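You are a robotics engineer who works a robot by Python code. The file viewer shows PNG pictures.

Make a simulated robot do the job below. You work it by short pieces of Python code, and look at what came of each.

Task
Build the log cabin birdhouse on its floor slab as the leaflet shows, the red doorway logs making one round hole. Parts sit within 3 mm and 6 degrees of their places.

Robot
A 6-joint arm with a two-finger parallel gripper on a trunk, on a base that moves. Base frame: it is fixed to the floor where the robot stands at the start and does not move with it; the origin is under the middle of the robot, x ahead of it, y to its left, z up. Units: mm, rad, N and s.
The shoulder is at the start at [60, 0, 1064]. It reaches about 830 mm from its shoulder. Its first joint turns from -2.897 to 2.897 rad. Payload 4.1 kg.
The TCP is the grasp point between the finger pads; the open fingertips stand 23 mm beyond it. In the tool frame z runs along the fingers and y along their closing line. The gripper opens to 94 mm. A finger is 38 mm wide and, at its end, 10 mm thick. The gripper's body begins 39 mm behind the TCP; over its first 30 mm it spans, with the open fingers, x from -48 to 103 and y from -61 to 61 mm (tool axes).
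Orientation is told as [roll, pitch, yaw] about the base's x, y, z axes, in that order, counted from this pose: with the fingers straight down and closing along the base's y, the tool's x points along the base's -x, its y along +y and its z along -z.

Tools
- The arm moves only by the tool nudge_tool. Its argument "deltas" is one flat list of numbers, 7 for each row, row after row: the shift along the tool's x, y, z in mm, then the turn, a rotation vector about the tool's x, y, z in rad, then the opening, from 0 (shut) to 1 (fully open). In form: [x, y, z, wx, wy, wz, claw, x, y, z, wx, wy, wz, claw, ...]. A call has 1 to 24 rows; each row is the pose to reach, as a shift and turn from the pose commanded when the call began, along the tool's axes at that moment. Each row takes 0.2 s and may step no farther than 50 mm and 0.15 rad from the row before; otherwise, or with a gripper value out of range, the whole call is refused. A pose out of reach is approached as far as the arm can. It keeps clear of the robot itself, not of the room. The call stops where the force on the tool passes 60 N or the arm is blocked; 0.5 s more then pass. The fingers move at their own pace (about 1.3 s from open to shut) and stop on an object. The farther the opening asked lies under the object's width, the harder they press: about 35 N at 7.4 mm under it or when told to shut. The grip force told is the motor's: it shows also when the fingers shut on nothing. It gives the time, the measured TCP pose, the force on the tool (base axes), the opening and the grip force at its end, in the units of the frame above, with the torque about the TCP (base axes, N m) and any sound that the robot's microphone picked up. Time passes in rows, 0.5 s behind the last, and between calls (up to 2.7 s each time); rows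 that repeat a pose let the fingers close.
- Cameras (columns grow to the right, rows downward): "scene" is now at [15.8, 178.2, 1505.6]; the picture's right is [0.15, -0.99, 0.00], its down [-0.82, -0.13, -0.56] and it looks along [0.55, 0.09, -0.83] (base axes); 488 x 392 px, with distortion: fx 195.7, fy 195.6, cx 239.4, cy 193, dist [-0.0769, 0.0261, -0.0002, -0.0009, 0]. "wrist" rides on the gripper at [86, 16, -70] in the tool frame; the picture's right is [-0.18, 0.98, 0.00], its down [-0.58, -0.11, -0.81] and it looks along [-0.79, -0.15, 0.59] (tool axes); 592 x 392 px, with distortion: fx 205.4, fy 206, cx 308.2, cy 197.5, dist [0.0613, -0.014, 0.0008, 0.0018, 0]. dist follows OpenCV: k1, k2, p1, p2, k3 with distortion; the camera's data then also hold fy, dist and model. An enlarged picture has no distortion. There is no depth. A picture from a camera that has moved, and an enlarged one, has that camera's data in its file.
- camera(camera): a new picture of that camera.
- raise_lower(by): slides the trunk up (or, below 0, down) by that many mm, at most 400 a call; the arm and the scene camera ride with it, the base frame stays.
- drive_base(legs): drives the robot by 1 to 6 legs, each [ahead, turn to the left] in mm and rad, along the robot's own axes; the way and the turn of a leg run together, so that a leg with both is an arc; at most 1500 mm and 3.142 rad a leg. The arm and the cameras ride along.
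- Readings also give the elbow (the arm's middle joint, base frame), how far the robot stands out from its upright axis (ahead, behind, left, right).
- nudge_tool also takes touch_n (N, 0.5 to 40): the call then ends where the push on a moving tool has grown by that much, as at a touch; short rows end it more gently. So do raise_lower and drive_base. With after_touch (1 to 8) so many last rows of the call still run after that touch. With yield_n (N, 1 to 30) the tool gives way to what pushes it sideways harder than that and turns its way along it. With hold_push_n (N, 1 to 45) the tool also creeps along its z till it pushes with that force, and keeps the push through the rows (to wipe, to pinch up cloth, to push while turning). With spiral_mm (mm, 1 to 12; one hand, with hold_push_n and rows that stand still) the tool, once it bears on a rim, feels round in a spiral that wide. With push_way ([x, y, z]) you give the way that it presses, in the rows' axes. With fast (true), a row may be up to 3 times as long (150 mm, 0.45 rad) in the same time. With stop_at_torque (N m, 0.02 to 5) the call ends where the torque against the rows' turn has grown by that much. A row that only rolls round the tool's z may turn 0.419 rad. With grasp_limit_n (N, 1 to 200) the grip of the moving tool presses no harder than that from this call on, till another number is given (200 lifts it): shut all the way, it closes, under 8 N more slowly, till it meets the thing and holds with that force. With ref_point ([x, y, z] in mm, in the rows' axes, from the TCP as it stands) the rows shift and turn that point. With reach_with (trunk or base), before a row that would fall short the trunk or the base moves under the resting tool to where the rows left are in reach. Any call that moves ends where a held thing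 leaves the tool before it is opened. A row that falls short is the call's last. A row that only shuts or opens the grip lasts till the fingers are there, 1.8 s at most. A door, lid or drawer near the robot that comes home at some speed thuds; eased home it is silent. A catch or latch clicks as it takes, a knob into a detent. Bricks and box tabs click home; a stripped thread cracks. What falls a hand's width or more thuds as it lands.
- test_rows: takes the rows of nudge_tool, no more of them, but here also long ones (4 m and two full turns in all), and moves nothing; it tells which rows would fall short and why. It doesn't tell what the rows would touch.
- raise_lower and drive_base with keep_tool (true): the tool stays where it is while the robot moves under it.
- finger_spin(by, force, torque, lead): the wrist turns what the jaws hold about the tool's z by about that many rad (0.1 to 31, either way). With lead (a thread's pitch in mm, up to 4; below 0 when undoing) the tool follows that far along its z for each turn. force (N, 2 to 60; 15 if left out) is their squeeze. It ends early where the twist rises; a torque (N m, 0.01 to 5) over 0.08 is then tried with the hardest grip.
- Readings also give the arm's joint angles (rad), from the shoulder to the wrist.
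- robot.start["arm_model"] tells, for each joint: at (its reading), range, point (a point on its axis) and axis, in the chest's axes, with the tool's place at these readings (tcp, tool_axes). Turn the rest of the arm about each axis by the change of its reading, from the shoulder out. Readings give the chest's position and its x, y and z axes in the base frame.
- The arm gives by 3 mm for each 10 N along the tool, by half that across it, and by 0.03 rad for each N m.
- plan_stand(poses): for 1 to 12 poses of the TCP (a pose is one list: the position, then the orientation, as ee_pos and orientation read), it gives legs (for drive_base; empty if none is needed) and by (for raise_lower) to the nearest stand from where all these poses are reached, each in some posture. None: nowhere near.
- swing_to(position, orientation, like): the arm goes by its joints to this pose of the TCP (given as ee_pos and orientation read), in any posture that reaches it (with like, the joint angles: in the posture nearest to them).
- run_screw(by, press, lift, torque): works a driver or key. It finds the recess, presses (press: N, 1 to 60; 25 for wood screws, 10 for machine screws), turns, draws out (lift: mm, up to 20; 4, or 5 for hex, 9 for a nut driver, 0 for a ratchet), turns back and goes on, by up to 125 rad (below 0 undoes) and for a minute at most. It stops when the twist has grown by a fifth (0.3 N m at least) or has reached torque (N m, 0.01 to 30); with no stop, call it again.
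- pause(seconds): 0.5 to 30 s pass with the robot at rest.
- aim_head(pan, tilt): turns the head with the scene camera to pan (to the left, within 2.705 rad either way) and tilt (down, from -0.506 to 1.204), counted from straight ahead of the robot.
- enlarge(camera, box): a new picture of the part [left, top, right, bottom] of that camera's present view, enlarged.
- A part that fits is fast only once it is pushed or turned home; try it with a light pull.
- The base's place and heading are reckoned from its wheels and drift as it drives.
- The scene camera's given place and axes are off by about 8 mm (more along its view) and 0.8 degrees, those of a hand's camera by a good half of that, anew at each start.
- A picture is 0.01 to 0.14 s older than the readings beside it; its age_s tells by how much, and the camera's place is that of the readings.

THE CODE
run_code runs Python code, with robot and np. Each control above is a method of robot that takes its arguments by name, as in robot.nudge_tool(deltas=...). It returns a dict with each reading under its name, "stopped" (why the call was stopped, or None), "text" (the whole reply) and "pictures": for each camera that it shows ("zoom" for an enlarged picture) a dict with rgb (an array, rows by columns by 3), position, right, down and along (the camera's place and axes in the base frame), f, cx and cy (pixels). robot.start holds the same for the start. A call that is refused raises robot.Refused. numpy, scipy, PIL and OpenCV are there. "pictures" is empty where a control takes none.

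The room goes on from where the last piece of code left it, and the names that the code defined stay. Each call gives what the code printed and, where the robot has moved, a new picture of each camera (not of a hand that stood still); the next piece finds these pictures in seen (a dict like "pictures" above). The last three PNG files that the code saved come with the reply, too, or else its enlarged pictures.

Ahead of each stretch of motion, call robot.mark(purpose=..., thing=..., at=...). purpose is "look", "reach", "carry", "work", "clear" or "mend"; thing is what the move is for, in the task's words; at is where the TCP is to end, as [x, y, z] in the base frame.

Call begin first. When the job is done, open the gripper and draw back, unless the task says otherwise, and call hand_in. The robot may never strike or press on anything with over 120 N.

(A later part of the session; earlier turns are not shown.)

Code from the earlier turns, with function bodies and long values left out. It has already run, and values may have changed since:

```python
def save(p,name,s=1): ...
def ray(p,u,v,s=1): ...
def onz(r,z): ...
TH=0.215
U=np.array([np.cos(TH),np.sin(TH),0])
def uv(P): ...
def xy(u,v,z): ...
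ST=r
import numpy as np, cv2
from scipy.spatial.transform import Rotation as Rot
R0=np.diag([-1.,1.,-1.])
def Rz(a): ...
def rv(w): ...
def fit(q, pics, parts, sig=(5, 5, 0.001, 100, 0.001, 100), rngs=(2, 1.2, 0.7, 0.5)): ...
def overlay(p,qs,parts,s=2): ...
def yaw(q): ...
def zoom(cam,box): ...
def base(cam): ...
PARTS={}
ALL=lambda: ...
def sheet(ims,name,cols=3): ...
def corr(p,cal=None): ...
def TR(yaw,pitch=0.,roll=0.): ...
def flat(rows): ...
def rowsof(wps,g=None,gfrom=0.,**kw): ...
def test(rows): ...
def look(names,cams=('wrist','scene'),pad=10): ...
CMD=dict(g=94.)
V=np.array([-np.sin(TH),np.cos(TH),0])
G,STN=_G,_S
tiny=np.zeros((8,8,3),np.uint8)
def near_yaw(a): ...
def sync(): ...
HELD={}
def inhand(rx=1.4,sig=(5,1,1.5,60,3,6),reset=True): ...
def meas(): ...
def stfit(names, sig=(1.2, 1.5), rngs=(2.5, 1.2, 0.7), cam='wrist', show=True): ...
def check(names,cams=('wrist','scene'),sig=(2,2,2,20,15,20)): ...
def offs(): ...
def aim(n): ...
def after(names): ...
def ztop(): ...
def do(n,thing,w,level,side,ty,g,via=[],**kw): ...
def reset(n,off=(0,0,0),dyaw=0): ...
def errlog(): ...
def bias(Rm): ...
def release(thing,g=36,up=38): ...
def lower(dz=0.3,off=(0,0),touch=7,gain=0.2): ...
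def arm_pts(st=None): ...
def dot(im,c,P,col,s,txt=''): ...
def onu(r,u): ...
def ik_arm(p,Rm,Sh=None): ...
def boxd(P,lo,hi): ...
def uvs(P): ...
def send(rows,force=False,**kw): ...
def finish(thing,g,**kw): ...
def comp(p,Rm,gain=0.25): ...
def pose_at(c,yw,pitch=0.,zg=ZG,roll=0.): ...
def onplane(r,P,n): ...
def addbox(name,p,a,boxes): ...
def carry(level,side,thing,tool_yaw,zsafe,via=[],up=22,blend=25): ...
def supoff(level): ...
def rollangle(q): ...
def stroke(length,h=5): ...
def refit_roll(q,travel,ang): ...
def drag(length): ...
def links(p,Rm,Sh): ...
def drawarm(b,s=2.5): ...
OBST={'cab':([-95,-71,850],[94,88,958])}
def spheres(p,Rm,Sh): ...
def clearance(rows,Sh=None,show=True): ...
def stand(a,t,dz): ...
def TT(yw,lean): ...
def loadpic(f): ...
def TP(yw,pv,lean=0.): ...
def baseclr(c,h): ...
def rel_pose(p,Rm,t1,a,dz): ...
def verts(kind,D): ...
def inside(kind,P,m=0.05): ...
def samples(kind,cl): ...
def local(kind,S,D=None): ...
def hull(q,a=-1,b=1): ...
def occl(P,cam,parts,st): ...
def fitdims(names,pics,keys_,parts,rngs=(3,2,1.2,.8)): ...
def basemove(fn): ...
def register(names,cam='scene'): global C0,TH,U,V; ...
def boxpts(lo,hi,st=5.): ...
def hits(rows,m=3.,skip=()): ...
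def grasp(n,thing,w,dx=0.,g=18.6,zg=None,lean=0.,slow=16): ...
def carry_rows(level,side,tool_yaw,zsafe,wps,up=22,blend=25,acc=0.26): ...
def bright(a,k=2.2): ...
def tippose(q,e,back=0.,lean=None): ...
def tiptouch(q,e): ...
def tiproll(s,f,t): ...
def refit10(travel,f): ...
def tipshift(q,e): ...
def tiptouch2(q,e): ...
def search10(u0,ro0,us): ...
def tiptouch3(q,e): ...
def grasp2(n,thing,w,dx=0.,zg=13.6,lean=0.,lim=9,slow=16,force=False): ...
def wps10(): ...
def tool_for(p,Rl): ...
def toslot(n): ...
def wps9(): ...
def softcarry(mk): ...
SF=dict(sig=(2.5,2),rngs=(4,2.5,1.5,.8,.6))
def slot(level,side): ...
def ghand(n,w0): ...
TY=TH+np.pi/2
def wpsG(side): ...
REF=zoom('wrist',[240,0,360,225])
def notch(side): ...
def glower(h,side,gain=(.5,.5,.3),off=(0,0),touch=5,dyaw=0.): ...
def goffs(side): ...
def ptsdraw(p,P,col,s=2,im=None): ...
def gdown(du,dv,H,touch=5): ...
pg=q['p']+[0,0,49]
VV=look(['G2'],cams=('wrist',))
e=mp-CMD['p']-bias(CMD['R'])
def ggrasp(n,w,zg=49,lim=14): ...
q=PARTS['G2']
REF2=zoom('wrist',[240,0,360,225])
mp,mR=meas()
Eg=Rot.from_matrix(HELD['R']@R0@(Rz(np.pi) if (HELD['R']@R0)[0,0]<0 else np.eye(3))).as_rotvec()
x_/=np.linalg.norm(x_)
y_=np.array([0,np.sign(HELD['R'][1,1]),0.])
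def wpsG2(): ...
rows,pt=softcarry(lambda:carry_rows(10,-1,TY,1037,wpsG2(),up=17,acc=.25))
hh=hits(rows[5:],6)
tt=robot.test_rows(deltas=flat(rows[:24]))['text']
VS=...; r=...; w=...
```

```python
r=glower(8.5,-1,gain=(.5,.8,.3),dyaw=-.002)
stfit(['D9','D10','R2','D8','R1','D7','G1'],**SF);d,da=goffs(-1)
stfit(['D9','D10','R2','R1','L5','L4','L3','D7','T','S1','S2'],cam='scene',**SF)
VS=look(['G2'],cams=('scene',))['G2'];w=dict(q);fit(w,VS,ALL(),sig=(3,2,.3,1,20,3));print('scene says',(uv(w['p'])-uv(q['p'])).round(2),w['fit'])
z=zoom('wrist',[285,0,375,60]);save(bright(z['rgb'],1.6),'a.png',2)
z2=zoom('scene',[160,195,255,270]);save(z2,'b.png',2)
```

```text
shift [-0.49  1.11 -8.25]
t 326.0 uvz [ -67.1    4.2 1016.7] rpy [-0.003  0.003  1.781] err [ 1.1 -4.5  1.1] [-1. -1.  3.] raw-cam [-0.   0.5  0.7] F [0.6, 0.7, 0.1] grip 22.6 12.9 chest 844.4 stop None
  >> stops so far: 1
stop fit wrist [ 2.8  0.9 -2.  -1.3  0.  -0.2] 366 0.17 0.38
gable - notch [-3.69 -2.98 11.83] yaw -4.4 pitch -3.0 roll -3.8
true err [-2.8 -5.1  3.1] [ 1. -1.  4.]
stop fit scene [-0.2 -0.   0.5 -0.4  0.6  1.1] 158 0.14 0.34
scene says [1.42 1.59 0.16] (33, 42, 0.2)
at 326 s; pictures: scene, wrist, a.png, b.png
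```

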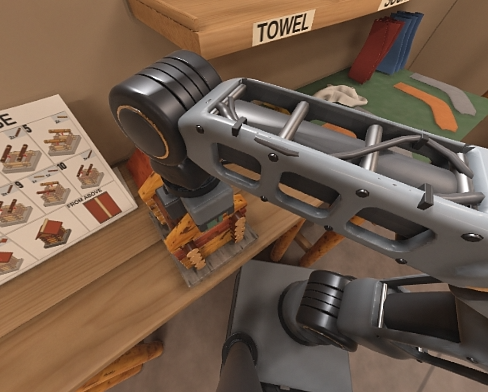

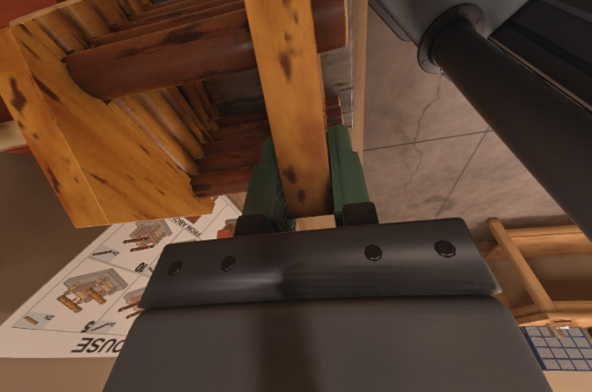

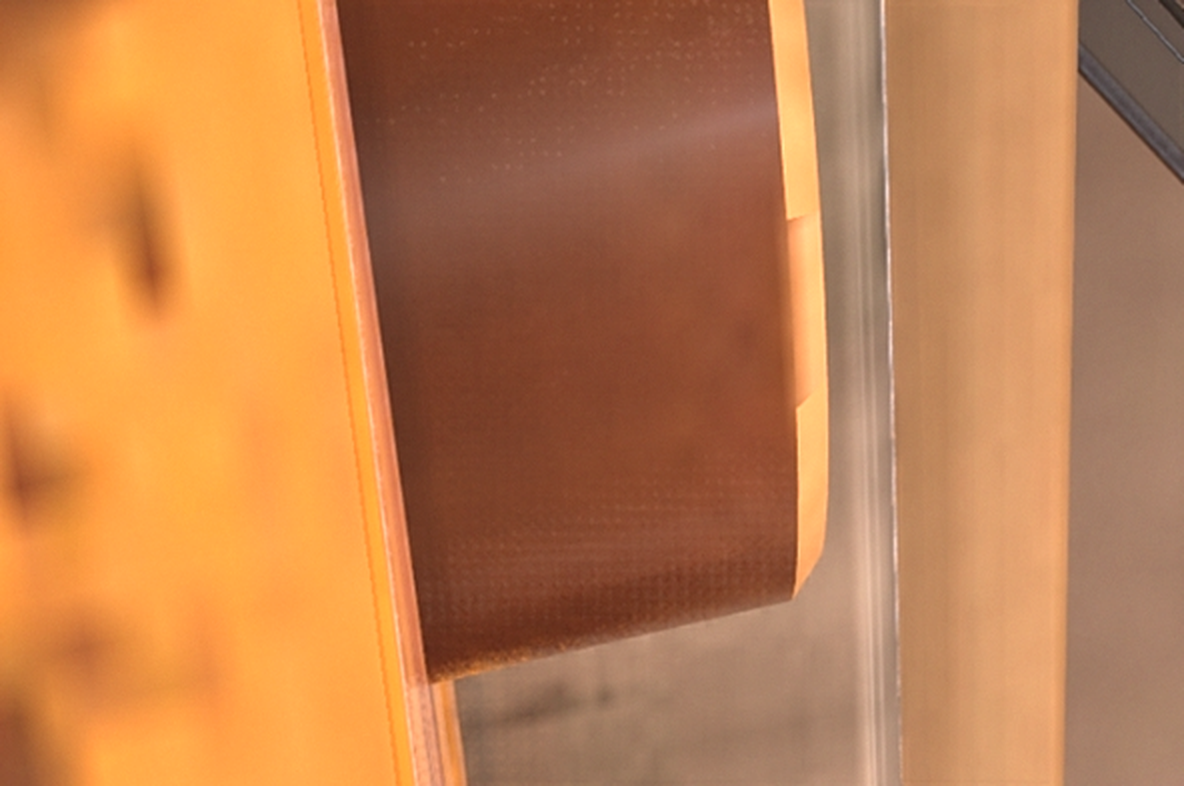

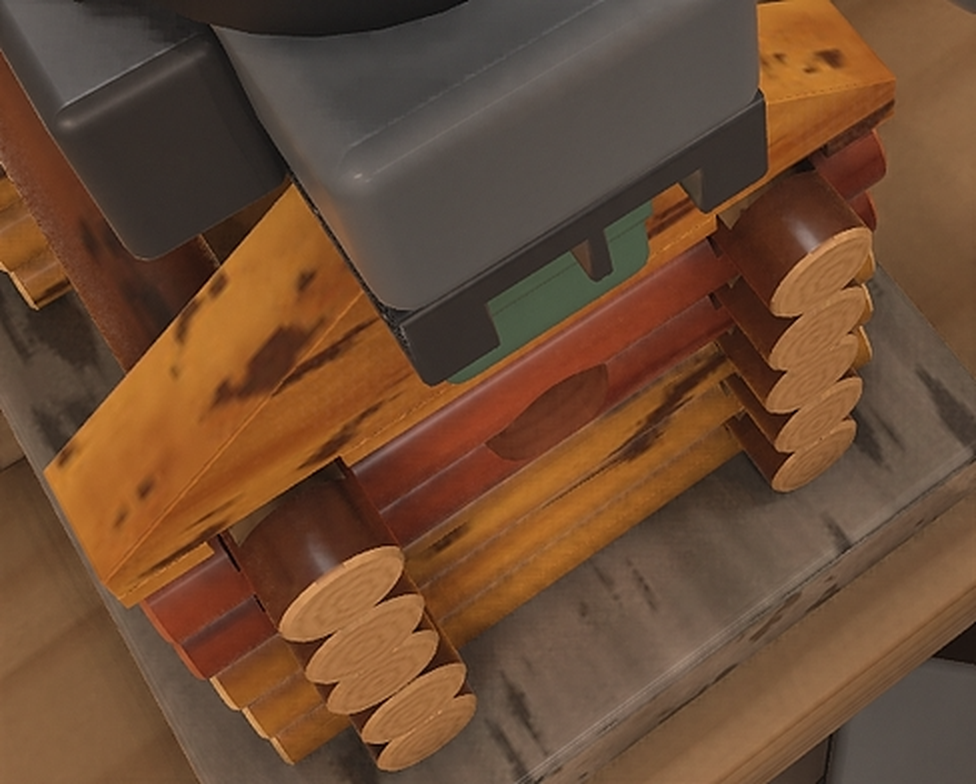

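```python
mp,mR=meas();c=corr(z)
def tooly(px,py,zt):
    o,dv=ray(c,(px+.5)/2-.5,(py+.5)/2-.5);o=mR.T@(o-mp);dv=mR.T@dv;return o+dv*(zt-o[2])/dv[2]
for zt in(45,47,49): print(zt,'chamfer',tooly(786,300,zt).round(2),tooly(793,450,zt).round(2),'end',tooly(826,330,zt+1.2).round(2),'gable edge',tooly(376,300,43.4).round(2),'side',tooly(610,640,zt+8).round(2))
key=('wrist',ST['time_s']);res=[]
for x0 in([0,0,0,0,0,0],[1.5,.5,1.3,0,0,0],[2.5,0,1.3,-2,3,-1],[0,1,2.5,0,0,0]):
    STN[key]=np.array(x0,float);ms=stfit(['D9','D10','R2','D8','R1','D7','G1','L6'],sig=(2.5,2),rngs=(1.5,1.2,.8,.6));res.append((sum(len(m['S']) for m in ms),STN[key].copy()));goffs(-1)
STN[key]=max(res,key=lambda t:t[0])[1];sync()
VV=look(['D9','G1'],cams=('wrist',));sheet([overlay(p,[PARTS[n] for n in('D9','D10','G1','R2','G2')],ALL(),1) for p in (VV['D9']+VV['G1'])[:4]],'a.png',2)
```

```text
45 chamfer [51.87 24.67 45.  ] [47.66 24.7  45.  ] end [50.47 26.07 46.2 ] gable edge [54.81 11.29 43.4 ] side [40.36 18.2  53.  ]
47 chamfer [51.32 24.85 47.  ] [47.03 24.89 47.  ] end [49.9  26.28 48.2 ] gable edge [54.81 11.29 43.4 ] side [39.65 18.27 55.  ]
49 chamfer [50.77 25.03 49.  ] [46.41 25.07 49.  ] end [49.33 26.48 50.2 ] gable edge [54.81 11.29 43.4 ] side [38.95 18.33 57.  ]
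stop fit wrist [ 2.8  0.9 -1.9 -1.4 -0.5 -0.2] 397 0.18 0.37
gable - notch [-3.61 -2.95 11.79] yaw -4.9 pitch -3.0 roll -4.0
true err [-2.7 -5.   3. ] [ 1. -2.  3.]
stop fit wrist [ 1.2  1.6  2.4 -1.  -1.   1.9] 575 0.17 0.38
gable - notch [-1.3   0.56  9.83] yaw -6.5 pitch -3.1 roll -2.6
true err [-0.3 -1.5  1.1] [ 0. -0.  1.]
stop fit wrist [ 0.3  0.8  3.  -3.6  1.9 -1.2] 564 0.17 0.37
gable - notch [-0.66  0.77  9.  ] yaw -2.3 pitch -0.7 roll -3.9
true err [ 0.2 -1.4  0.2] [ 3. -1.  6.]
stop fit wrist [ 0.3  0.8  3.  -3.6  1.9 -1.6] 560 0.16 0.37
gable - notch [-0.64  0.78  8.95] yaw -2.1 pitch -0.8 roll -4.1
true err [ 0.2 -1.4  0.2] [ 3. -1.  6.]
at 326 s; pictures: a.png
```

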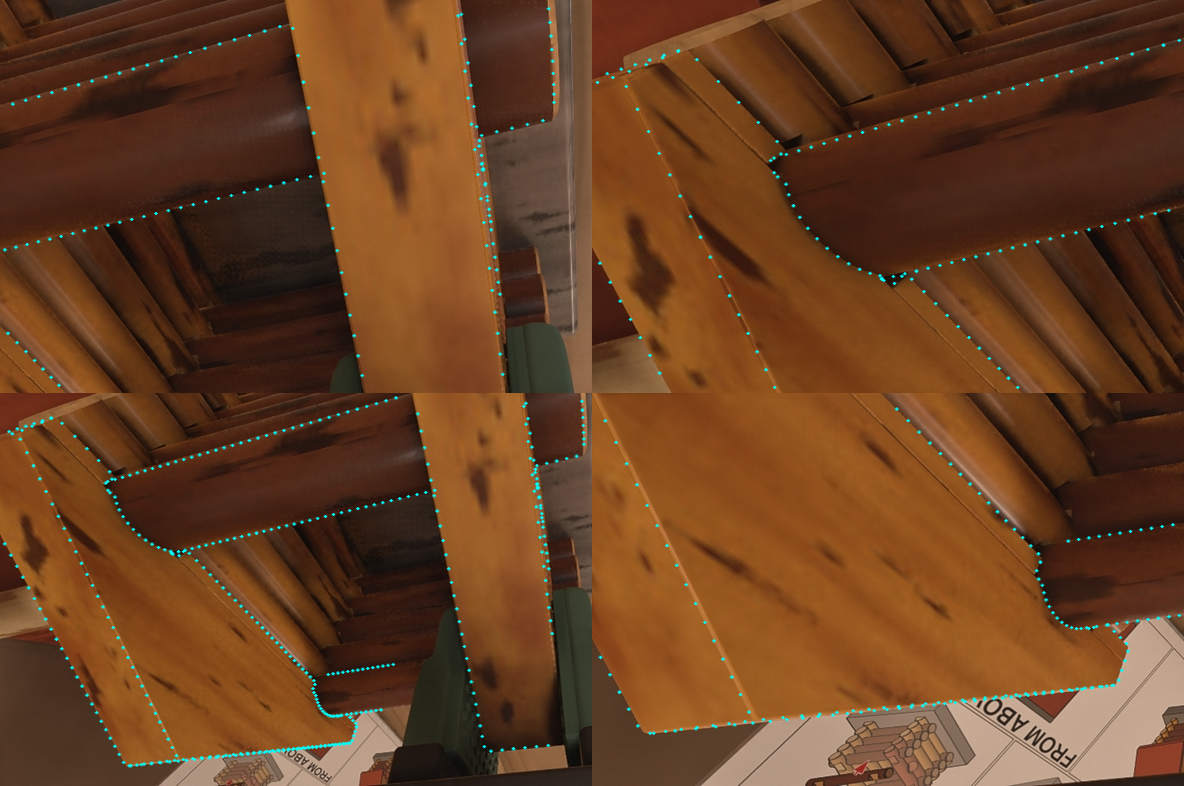

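```python
def stbest(names,inits=([1.2,1.,2.,0,0,0],[2.5,0,1.3,-2,3,-1],[0,1,2.5,0,0,0],[3,1,1,0,-2,1],[0,0,0,0,0,0]),cam='wrist'):
    key=(cam,ST['time_s']);res=[]
    for x0 in inits:
        STN[key]=np.array(x0,float);ms=stfit(names,sig=(2.5,2),rngs=(2,1.2,.8,.6),cam=cam,show=False);res.append((sum(len(m['S']) for m in ms),STN[key].copy()))
    b=max(res,key=lambda t:t[0]);STN[key]=b[1];sync();print('stop fit',cam,b[1].round(1),[t[0] for t in res])
r=gdown(1.5,-.5,9.4);print(r['contact_force'],r['stopped'])
stbest(['D9','D10','R2','D8','R1','D7','G1','L6']);d,da=goffs(-1)
z=zoom('wrist',[285,0,375,60]);z2=zoom('scene',[160,195,255,270]);sheet([bright(z['rgb'],1.4),zoom('wrist',[240,0,360,225])['rgb'],z2['rgb']],'a.png',3)
```

```text
t 327.7 uvz [ -63.7    4.2 1006.9] rpy [-0.003  0.004  1.782] err [ 2.8 -3.6  0.7] [-1. -1.  4.] raw-cam [-1.3  0.2  0.7] F [-0.8, 1.0, -0.6] grip 22.6 12.8 chest 844.4 stop None
  >> stops so far: 1
[-0.8, 1.0, -0.6] None
stop fit wrist [ 1.7  0.4  2.4 -3.1  2.  -1.3] [459, 459, 460, 455, 303]
gable - notch [ 1.12  0.2  -0.73] yaw -1.1 pitch -1.5 roll -3.5
true err [ 0.5 -1.5 -0.1] [ 2. -1.  7.]
at 328 s; pictures: scene, wrist, a.png
```

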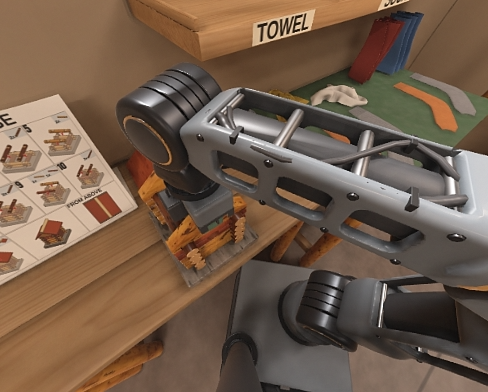

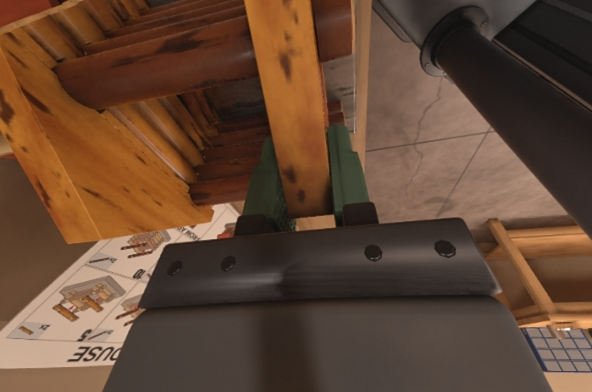

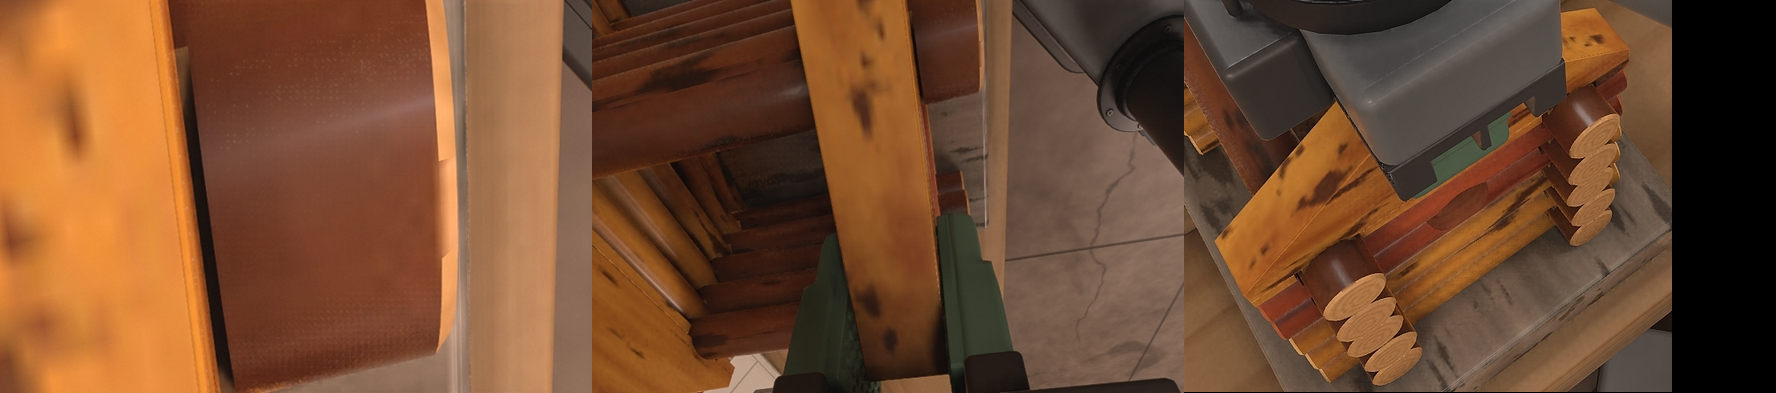

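```python
release('gable',g=35,up=56);print(uv(q['p']));toslot('G2')
stbest(['D9','D10','R2','D8','R1','D7','G1','G2','L6']);errlog()
stfit(['D9','D10','R2','R1','L5','L4','L3','D7','T','S1','S2'],cam='scene',**SF)
VV=check(['G2','G1'],sig=(1.5,1.5,1.,5,5,10))
sheet([overlay(p,[PARTS['G2'],PARTS['G1']],ALL(),1) for p in VV['G2'][:3]],'a.png',3)
for k in('a','b','c'): lo,hi=OBST['g1'+k];OBST['g2'+k]=(lo-[130,2,0],hi-[130,2,0])
print(ST['joint angles'],ST['trunk travel left (down, up)'],uv(np.array(ST['elbow'])),uv(arm_pts()[2]))
```

```text
t 329.5 uvz [ -65.1    3.8 1061.2] rpy [-0.004  0.003  1.782] err [ 1.6 -4.3 -1. ] [ 0. -1.  4.] raw-cam [-0.4  0.9  1.7] F [-0.7, 0.0, 0.1] grip 34.6 0.1 chest 844.4 stop None
  >> stops so far: 1
[-65.055   6.834 957.657]
stop fit wrist [ 2.   1.9  0.7 -0.7 -0.4  0.7] [826, 815, 823, 812, 794]
true err [-0.9 -2.5  0.2] [ 1. -1.  4.]
stop fit scene [ 0.1 -0.3  0.2 -0.4 -0.   0.1] 274 0.12 0.3
G2 (10, -1) off [-0.1 -0.6  0.4] yaw -7 pitch 4 roll 2 (331, 341, 0.09)
G1 (10, 1) off [-0.3  0.7  0.3] yaw -1 pitch -1 roll -11 (336, 344, 0.1)
[-1.229, -0.297, 0.0, 1.717, -0.003, 1.717, -1.129] [-275.0, 315.0] [-360.43  -139.602 1154.   ] [-310.367 -113.155  844.4  ]
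at 330 s; pictures: scene, wrist, a.png
```

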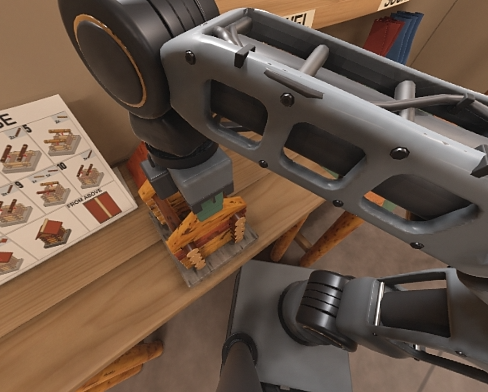

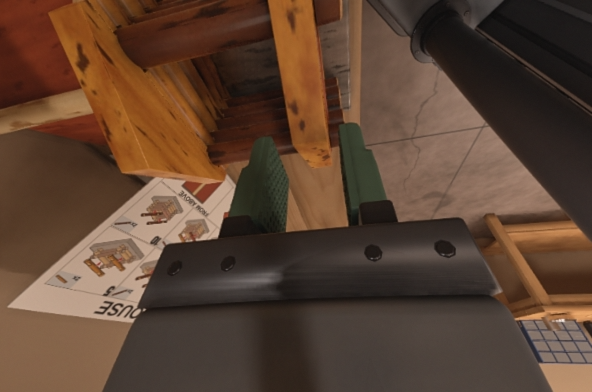

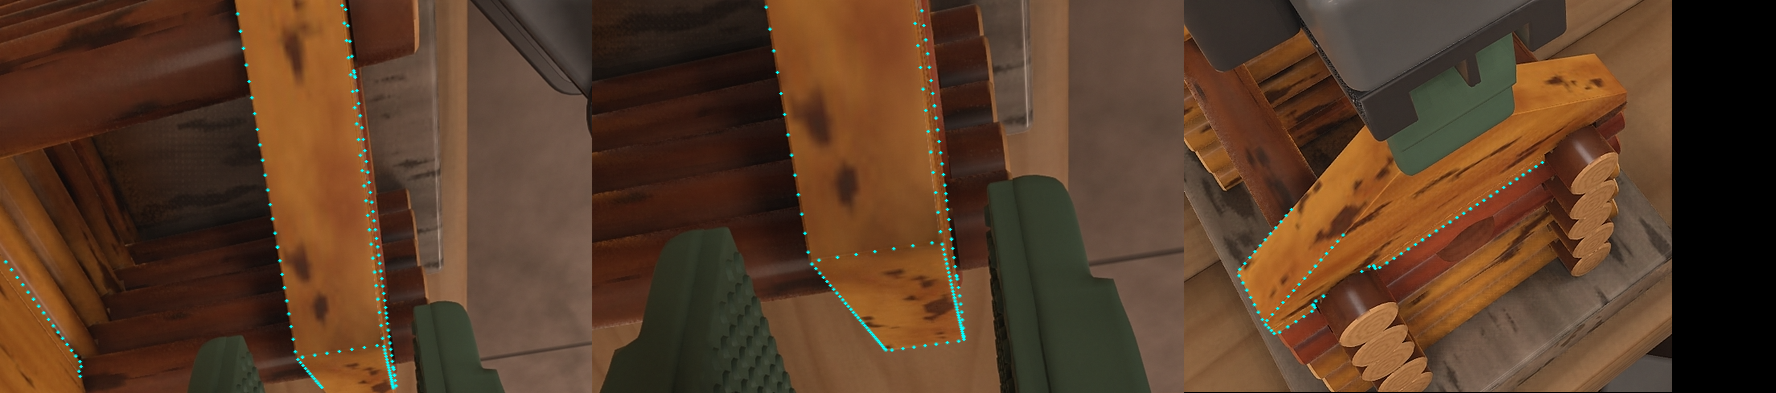

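```python
q=PARTS['T'];aT=yaw(q);aT+=np.pi*np.round((TH-aT)/np.pi);RO=-0.08
Rg=TP(aT,RO);print('wrist side',(uv(q['p']-177*Rg[:,2])-uv(q['p'])).round(1))
pg=q['p']-9.5*Rg[:,2];hov=pg-34*Rg[:,2]
rows=rowsof([(xy(5,12,1070),TP(TH+.55,RO/2),25),(xy(118,16,1066),Rg,35),(xy(222,13,985),Rg,22),(hov-bias(Rg),Rg)],g=35,acc=.33)
print(len(rows));o=clearance(rows);print(o.round(0).T);print(hits(rows,6));print(test(rows[:24]))
print(np.array([uv(r_[0]) for r_ in rows]).round(0).T)
clearance([(pg,Rg,35)]);print(hits([(hov,Rg,35),(pg,Rg,35)],0.3),hits([(pg,Rg,24)],0.3,))
Sh=arm_pts()[2]
for dz in(0,40,80,120,145): print(dz,end=' ');clearance([(pg+[0,0,12+dz],Rg,0)],Sh=Sh+[0,0,dz])
for u in(232,180,120,60,0): print(u,end=' ');clearance([(xy(u,9,1070),Rg,0)],Sh=Sh+[0,0,145])
clearance([(xy(0,9,1052),Rg,0)],Sh=Sh+[0,0,145]);save(tiny,'t.png')
```

```text
wrist side [  0.   14.1 176.4]
18
clear shelf 37 wall/leaflet 86 bracket 237 cabin -9  reach 481..632
[[111. 107. 102.  94.  88.  82.  76.  71.  66.  58.  58.  59.  54.  45.  37.  39.  44.  46.]
 [378. 372. 365. 356. 348. 341. 333. 326. 314. 283. 253. 223. 193. 158. 125.  97.  89.  86.]
 [262. 264. 268. 274. 280. 280. 276. 272. 269. 262. 258. 257. 258. 251. 243. 238. 237. 237.]
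 [126. 126. 126. 126. 126. 126. 126. 126. 126. 126. 125. 111.  91.  60.  27.  -3.  -8.  -9.]
 [481. 485. 490. 496. 502. 509. 515. 522. 529. 547. 566. 585. 601. 612. 624. 632. 628. 626.]]
[]
every row is in reach
None
[[ -63.  -58.  -50.  -40.  -31.  -22.  -13.   -4.    7.   37.   66.   95.  125.  160.  194.  221.  229.  232.]
 [   8.    9.    9.   10.   10.   11.   11.   12.   12.   13.   14.   15.   16.   15.   14.   13.   12.   11.]
 [1062. 1063. 1064. 1065. 1066. 1067. 1068. 1069. 1069. 1069. 1068. 1066. 1057. 1033. 1007.  981.  958.  947.]]
clear shelf 52 wall/leaflet 85 bracket 237 cabin -1  reach 611..611
[] []
0 clear shelf 49 wall/leaflet 85 bracket 236 cabin -2  reach 616..616
40 clear shelf 29 wall/leaflet 85 bracket 232 cabin 26  reach 616..616
80 clear shelf 26 wall/leaflet 85 bracket 232 cabin 52  reach 616..616
120 clear shelf 26 wall/leaflet 85 bracket 237 cabin 80  reach 616..616
145 clear shelf 29 wall/leaflet 85 bracket 243 cabin 97  reach 616..616
232 clear shelf 30 wall/leaflet 86 bracket 244 cabin 97  reach 615..615
180 clear shelf 47 wall/leaflet 138 bracket 251 cabin 135  reach 570..570
120 clear shelf 52 wall/leaflet 198 bracket 251 cabin 158  reach 519..519
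60 clear shelf 52 wall/leaflet 258 bracket 255 cabin 165  reach 471..471
0 clear shelf 72 wall/leaflet 318 bracket 271 cabin 166  reach 425..425
clear shelf 77 wall/leaflet 318 bracket 272 cabin 166  reach 415..415
at 330 s; pictures: scene, wrist, t.png
```

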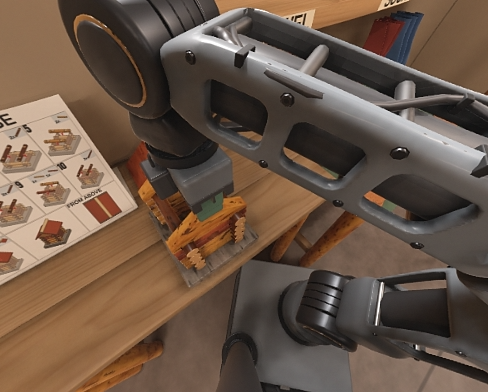

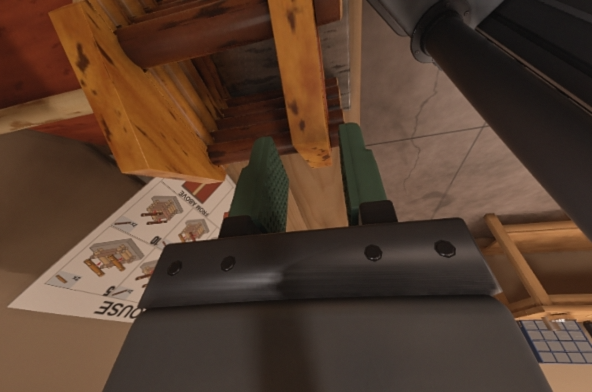

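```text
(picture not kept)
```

```python
robot.mark(purpose='reach',thing='roof',at=[float(x) for x in pg])
pb=CMD['p'].copy();r=basemove(lambda:robot.raise_lower(by=110));print('cmd moved',(CMD['p']-pb).round(1),r['chest position'])
stbest(['D9','D10','R2','G1','G2','L6']);errlog()
stfit(['D9','D10','R2','R1','L5','L4','L3','D7','T','S1','S2','G1','G2'],cam='scene',**SF)
rows=rowsof([(xy(20,14,1125),TP(TH+.45,RO/2),40),(xy(135,16,1068),Rg,45),(xy(224,13,990),Rg,22),(hov-bias(Rg),Rg)],g=35,acc=.33)
print(len(rows));o=clearance(rows);print(o.round(0).T[[0,3]]);print(hits(rows,8));print(robot.test_rows(deltas=flat(rows[:24]))['text'][:200])
clearance([(pg,Rg,35)]);save(tiny,'t.png')
```

```text
t 332.6 uvz [ -65.     4.8 1155.3] rpy [-0.004  0.002  1.781] err [ 1.5 -3.3 -1.2] [ 0. -1.  4.] raw-cam [-1.  -0.6  1. ] F [-0.4, 0.5, 0.0] grip 34.6 0.0 chest 939.3 stop the arm was blocked (the scanner: something stands in the trunk's way); the commanded pose is now the measured one
  >> stops so far: 2
  >> stopped: the arm was blocked (the scanner: something stands in the trunk's way); the commanded pose is now the measured one
[243.9, -38.2, -0.583] shoulder [-310. -113.  939.]
cmd moved [-0.1 -0.  94.3] [242.5, -38.3, 939.3]
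stop fit wrist [ 2.5  1.3 -0.  -0.1  0.3  0.3] [497, 501, 398, 500, 494]
true err [-1.5 -2.4 -0.2] [ 1. -1.  4.]
stop fit scene [ 0.1 -0.6 -0.3 -0.6  0.2 -0.1] 535 0.13 0.38
18
clear shelf 27 wall/leaflet 86 bracket 233 cabin 61  reach 480..594
[[110. 105.  98.  90.  83.  77.  72.  67.  62.  57.  55.  56.  54.  43.  36.  30.  29.  27.]
 [161. 161. 161. 161. 161. 161. 161. 161. 161. 161. 155. 146. 133. 115.  91.  71.  64.  61.]]
[]
every row is in reach
clear shelf 26 wall/leaflet 85 bracket 231 cabin 57  reach 579..579
at 333 s; pictures: scene, wrist, t.png
```

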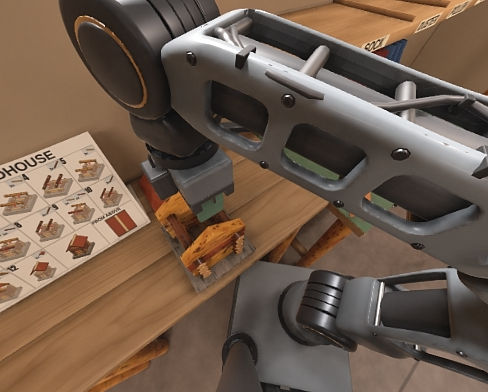

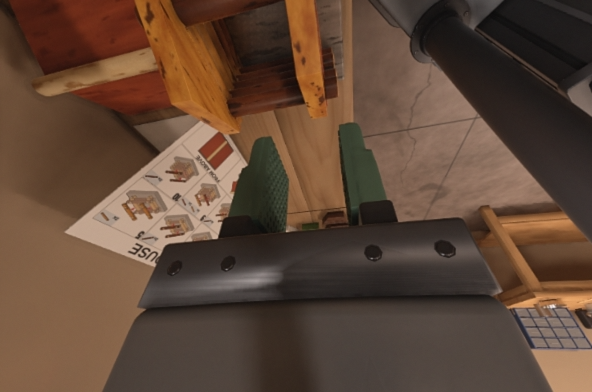

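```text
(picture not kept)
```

```python
z=zoom('scene',[200,225,330,330]);save(z,'a.png',2)
print(r['sound'] if 'sound' in r else 'no sound', r['stands out'], r['trunk travel left (down, up)'])
b=base('wrist');save(bright(b['rgb'],1.3),'b.png',2)
c=corr(base('scene'));print(uv(c['position']))
for px in[(243,263),(232,300),(300,267)]:
    for zz in(700,740,780): print(px,zz,uv(onz(ray(c,*px),zz)).round(0),end=' | ')
    print()
```

```text
no sound [258.0, 258.0, 308.0, 268.0] [-369.0, 221.0]
[-220.386   47.703 1383.529]
(243, 263) 700 [-90. -59. 700.] | (243, 263) 740 [-98. -53. 740.] | (243, 263) 780 [-105.  -46.  780.] | 
(232, 300) 700 [-163.   37.  700.] | (232, 300) 740 [-166.   37.  740.] | (232, 300) 780 [-170.   38.  780.] | 
(300, 267) 700 [-216. -208.  700.] | (300, 267) 740 [-216. -193.  740.] | (300, 267) 780 [-216. -178.  780.] |
at 333 s; pictures: a.png, b.png
```

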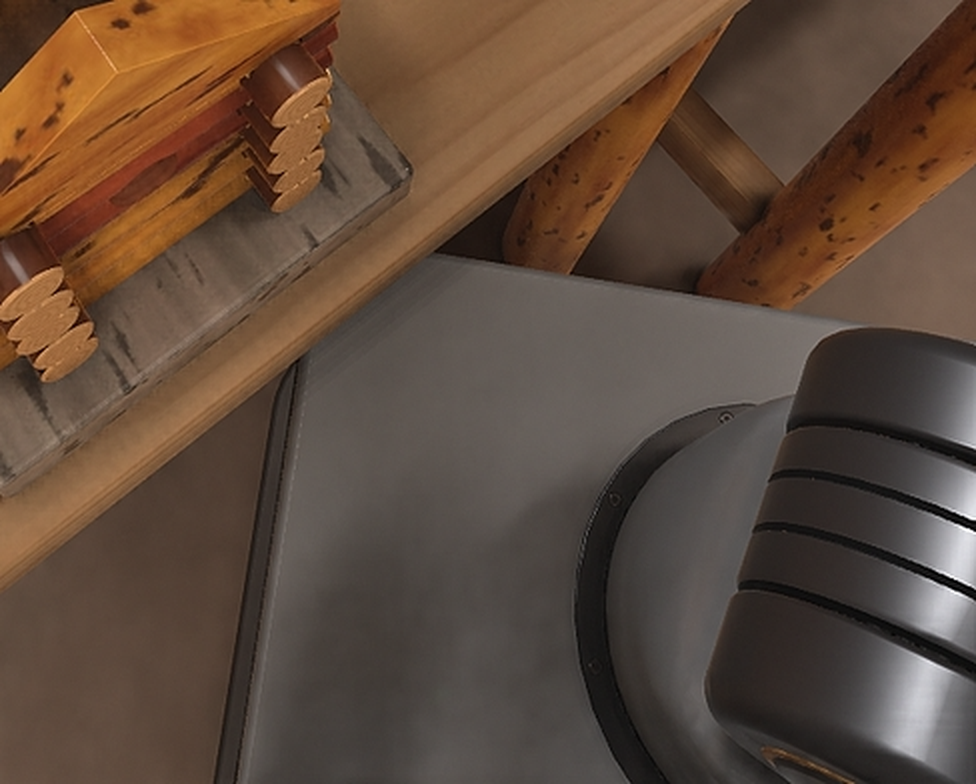

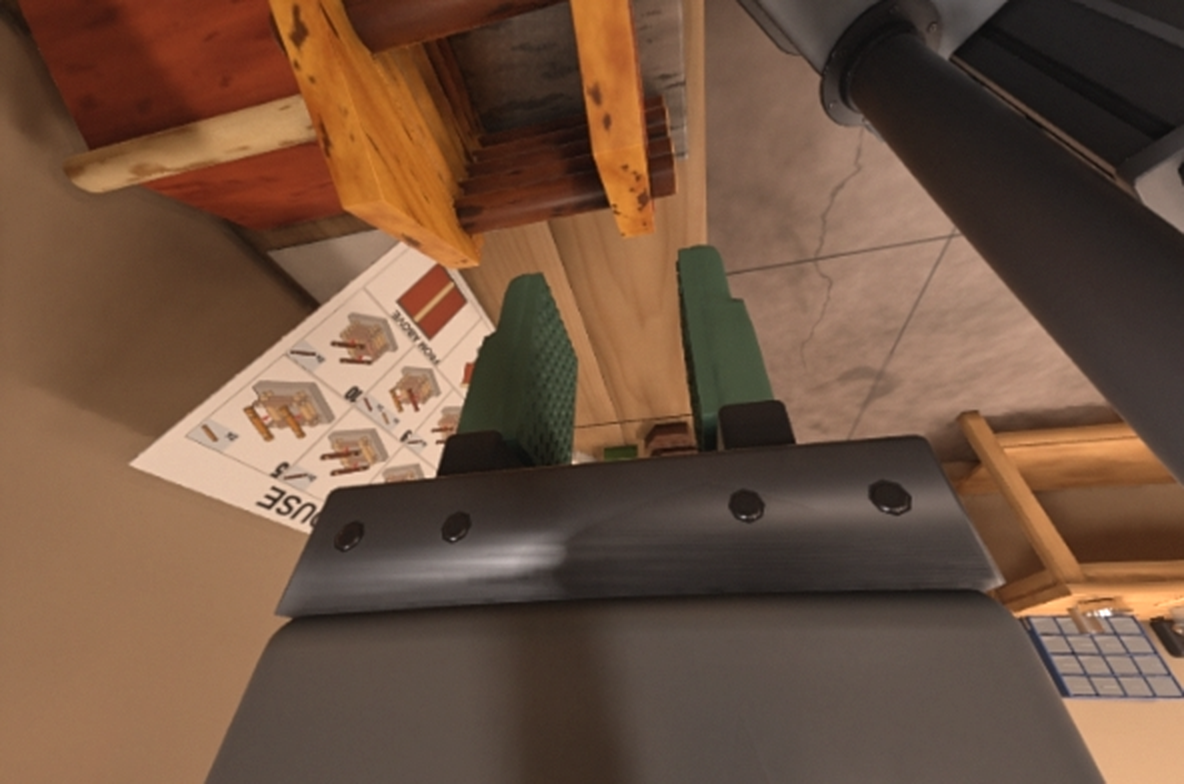

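```python
robot.mark(purpose='reach',thing='roof',at=[float(x) for x in pg]);r=send(rows)
stbest(['T']);errlog()
stfit(['D9','D10','R2','R1','L5','L4','L3','D7','T','S1','S2','G1','G2'],cam='scene',**SF)
VV=look(['T'],cams=('wrist',))['T'];w=dict(q);fit(w,VV,ALL(),sig=(3,3,.3,2,2,20));print(uv(w['p']).round(2),yaw(w)-TH,w['fit'],len(VV))
sheet([overlay(dict(p,rgb=bright(p['rgb'],1.3)),[w],ALL(),1) for p in VV[:4]],'a.png',2)
```

```text
t 336.6 uvz [233.5  10.8 947.4] rpy [-0.069  0.004  0.241] err [ 1.1  0.  -0. ] [11.  4.  1.] raw-cam [-0.3 -1.1 -0.5] F [-0.4, 0.2, 0.1] grip 34.6 0.0 chest 939.3 stop None
  >> stops so far: 2
stop fit wrist [ 0.4 -1.2 -0.9 -0.  -0.8 -0.3] [463, 461, 463, 463, 464]
true err [-0.4  0.3 -0.5] [10.  4.  0.]
stop fit scene [-0.1 -0.6  0.  -0.7  0.4 -0.4] 583 0.13 0.36
[232.62   6.94 904.01] 0.03639013958854856 (459, 463, 0.06) 2
at 337 s; pictures: scene, wrist, a.png
```

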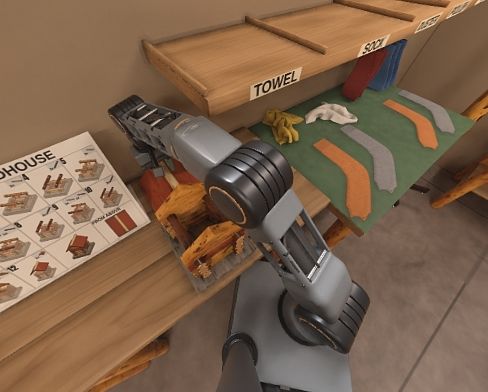

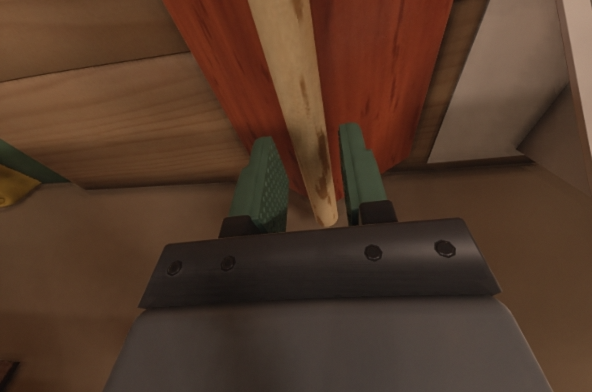

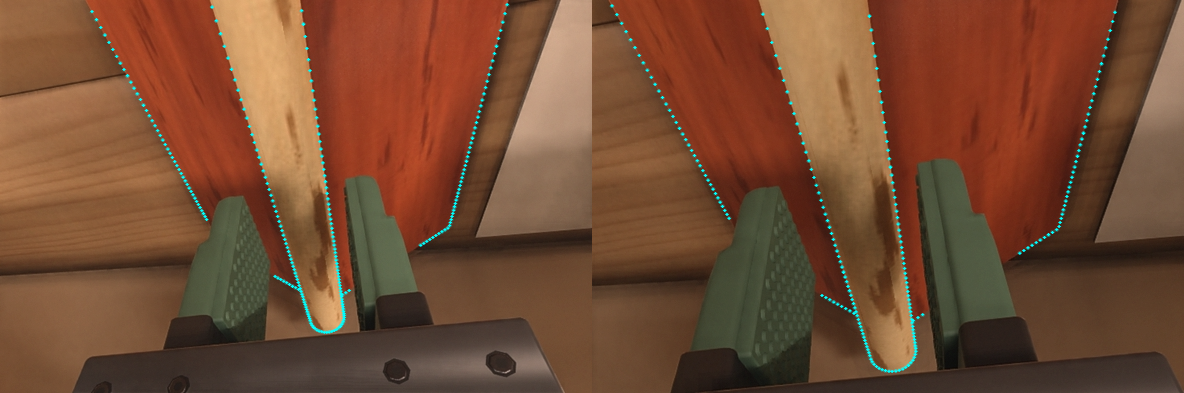

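```python
Rg=TP(near_yaw(yaw(w)),RO);p=w['p']-10.3*Rg[:,2];pc,Rc=comp(p,Rg);Rc=rv(-.35*Rot.from_matrix(meas()[1]@CMD['R'].T).as_rotvec())@Rc;h=CMD['p'][2]-pc[2]
rows=rowsof([(pc-(h-7)*Rc[:,2],Rc,3),(pc,Rc)],vmax=16,acc=0.45);rows+=[(pc,Rc,CMD['g']),(pc,Rc,0)]
robot.mark(purpose='reach',thing='roof',at=[float(x) for x in p]);r=send(rows,grasp_limit_n=18)
print(r['grip_width'],r['grip_force'],r['contact_force'])
q.update(p=w['p'].copy(),R=w['R'].copy());HELD['n']=None
stbest(['T'],inits=([0,0,0,0,0,0],[1.5,0,0,0,0,0],[0,-1.5,-1,0,0,0]));errlog();mp,mR=meas()
HELD.update(n='T',flip=False,p=mR.T@(w['p']-mp),R=mR.T@w['R']);print(HELD['p'].round(2))
ps=inhand(0,sig=(1.5,.5,1.,10,10,8))
sheet([overlay(dict(p_,rgb=bright(p_['rgb'],1.3)),[q],ALL(),1) for p_ in ps[:4]],'a.png',2)
```

```text
t 338.9 uvz [233.4   7.2 914.3] rpy [-0.082  0.005  0.24 ] err [ 1.2 -0.9  0. ] [ 2.  3. -1.] raw-cam [-0.5 -0.9 -0.4] F [-0.4, 0.0, 0.9] grip 23.0 15.9 chest 939.3 stop None
  >> mean force: [0.06, 0.07, -0.01]
  >> stops so far: 2
23.0 15.9 [-0.4, 0.0, 0.9]
stop fit wrist [ 0.7 -0.7 -1.1 -0.5  0.4 -1.1] [317, 313, 312]
true err [-0.1 -0.2  0.1] [2. 2. 1.]
[-0.34 -0.25 10.42]
in hand [-0.64 -0.27 10.37] [-84.  -3.   1.] (311, 323, 0.05)
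at 339 s; pictures: scene, wrist, a.png
```

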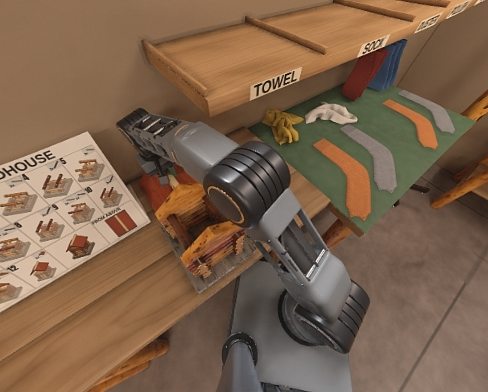

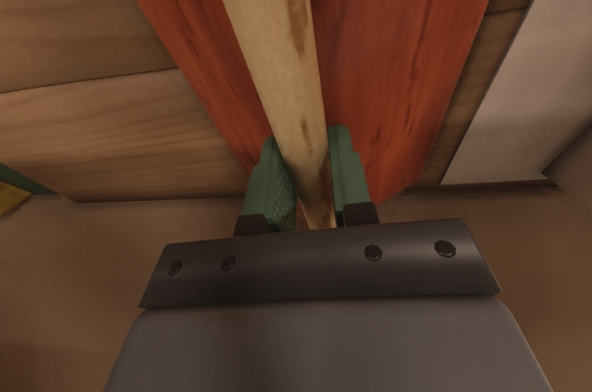

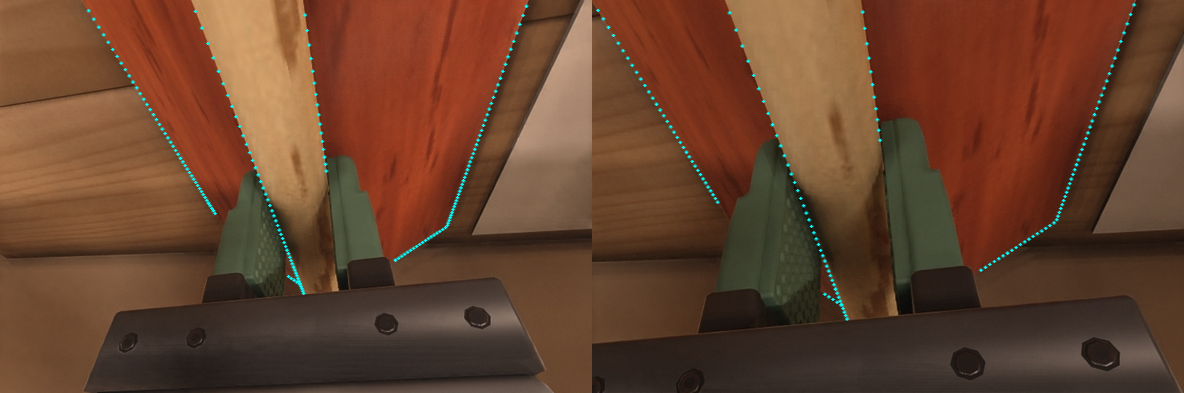

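```python
c=corr(base('wrist'))
for px in[(443,184),(465,110),(520,10)]: print(px,uv(onz(ray(c,*px),822)).round(0))
pT,aC=slot(11,0);ptT=pT+[0,0,10.4]
robot.mark(purpose='carry',thing='roof',at=[float(x) for x in ptT])
p0=CMD['p'].copy();R_=CMD['R']
r=send([(p0+[0,0,b],R_,0) for b in(.8,2.5,5.5,9.5,13,15,16)])
print(r['contact_force'],r['ft_torque'],r['grip_width'],r['grip_force'],r['stopped'])
ps=inhand(0,sig=(1.5,.5,1.5,20,20,8))
Rl=Rz(aC);Rm=Rl@HELD['R'].T
if Rm[:,0]@U>0: Rl=Rz(aC+np.pi);Rm=Rl@HELD['R'].T
ptT=pT-Rm@HELD['p'];hv=ptT-bias(Rm)+[0,0,14]
rows=rowsof([(xy(228,6,1000),R_,30),(xy(208,7,1073),Rm,22),(xy(10,9,1073),Rm,8),(hv,Rm)],vmax=34,acc=.2)
print(len(rows));o=clearance(rows);print(o.round(0).T[[0,3,4]]);print(hits(rows,8));print(robot.test_rows(deltas=flat(rows[:24]))['text'][:200])
print(np.array([uv(r_[0]) for r_ in rows]).round(0).T);save(tiny,'t.png')
```

```text
(443, 184) [350. 135. 822.]
(465, 110) [259. 119. 822.]
(520, 10) [200. 121. 822.]
t 340.6 uvz [232.9   5.6 929.3] rpy [-0.083  0.006  0.241] err [ 1.  -2.5 -1. ] [2. 4. 1.] raw-cam [0.7 0.7 2.5] F [-0.3, -0.3, -2.2] grip 23.0 16.4 chest 939.3 stop None
  >> stops so far: 2
[-0.3, -0.3, -2.2] [-0.03, 0.0, -0.04] 23.0 16.4 None
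in hand [-0.36 -0.27 10.37] [-83.  -4.   1.] (285, 286, 0.05)
15
clear shelf 26 wall/leaflet 86 bracket 232 cabin 61  reach 455..614
[[ 26.  27.  26.  26.  27.  29.  35.  45.  51.  51.  51.  56.  63.  70.  75.]
 [ 61.  64.  66.  70.  74.  79.  98. 124. 139. 149. 156. 160. 160. 160. 160.]
 [585. 588. 593. 600. 607. 614. 603. 577. 551. 525. 502. 484. 471. 461. 455.]]
[]
every row is in reach
[[ 232.  231.  230.  228.  222.  213.  189.  156.  124.   91.   60.   35.   17.    4.   -1.]
 [   8.    8.    7.    6.    6.    7.    7.    8.    8.    8.    8.    9.    9.    9.   10.]
 [ 937.  949.  968.  993. 1023. 1054. 1073. 1073. 1073. 1073. 1073. 1073. 1073. 1070. 1068.]]
at 341 s; pictures: scene, wrist, t.png
```

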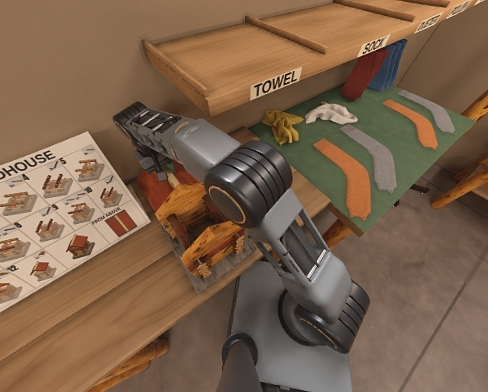

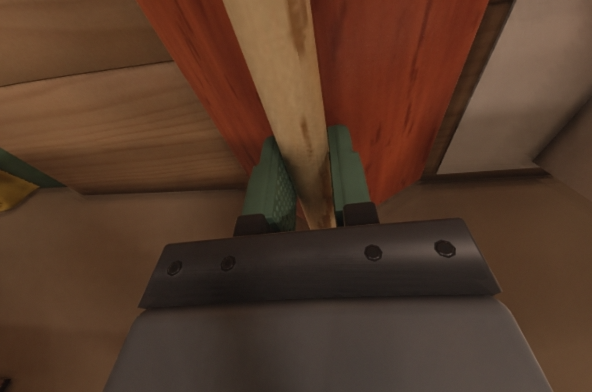

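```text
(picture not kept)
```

```python
rows=rowsof([(xy(229,6,1000),R_,30),(xy(212,7,1085),Rm,22),(xy(8,9,1084),Rm,10),(hv,Rm)],vmax=32,acc=.2)
o=clearance(rows);hh=hits(rows,10);tt=robot.test_rows(deltas=flat(rows[:24]))['text'];print(len(rows),hh,tt[:100])
if 'every row' in tt and all(k>len(rows)-3 for k,n in hh):
    r=send(rows);sync();print(r['contact_force'],r['stopped'])
    ps=inhand(0,sig=(1.5,.5,1.5,20,20,8));errlog()
    print('roof - place',(uv(q['p'])-uv(pT)).round(2))
    z=zoom('scene',[140,170,280,300]);save(z,'a.png',2)
```

```text
clear shelf 26 wall/leaflet 86 bracket 232 cabin 61  reach 455..622
16 [] every row is in reach
t 344.2 uvz [  -0.9    8.7 1067.4] rpy [-0.084  0.002  0.227] err [ 0.8 -1.1 -0.4] [ 0. -2.  6.] raw-cam [0.  1.  0.9] F [-0.2, 0.7, -1.5] grip 23.0 16.0 chest 939.3 stop None
  >> stops so far: 2
[-0.2, 0.7, -1.5] None
in hand [-0.86 -0.25 10.5 ] [-82.  -3.   1.] (287, 287, 0.04)
true err [ 0.6 -1.2 -0.4] [ 0. -2.  6.]
roof - place [ 0.89 -0.7  13.43]
at 344 s; pictures: scene, wrist, a.png
```

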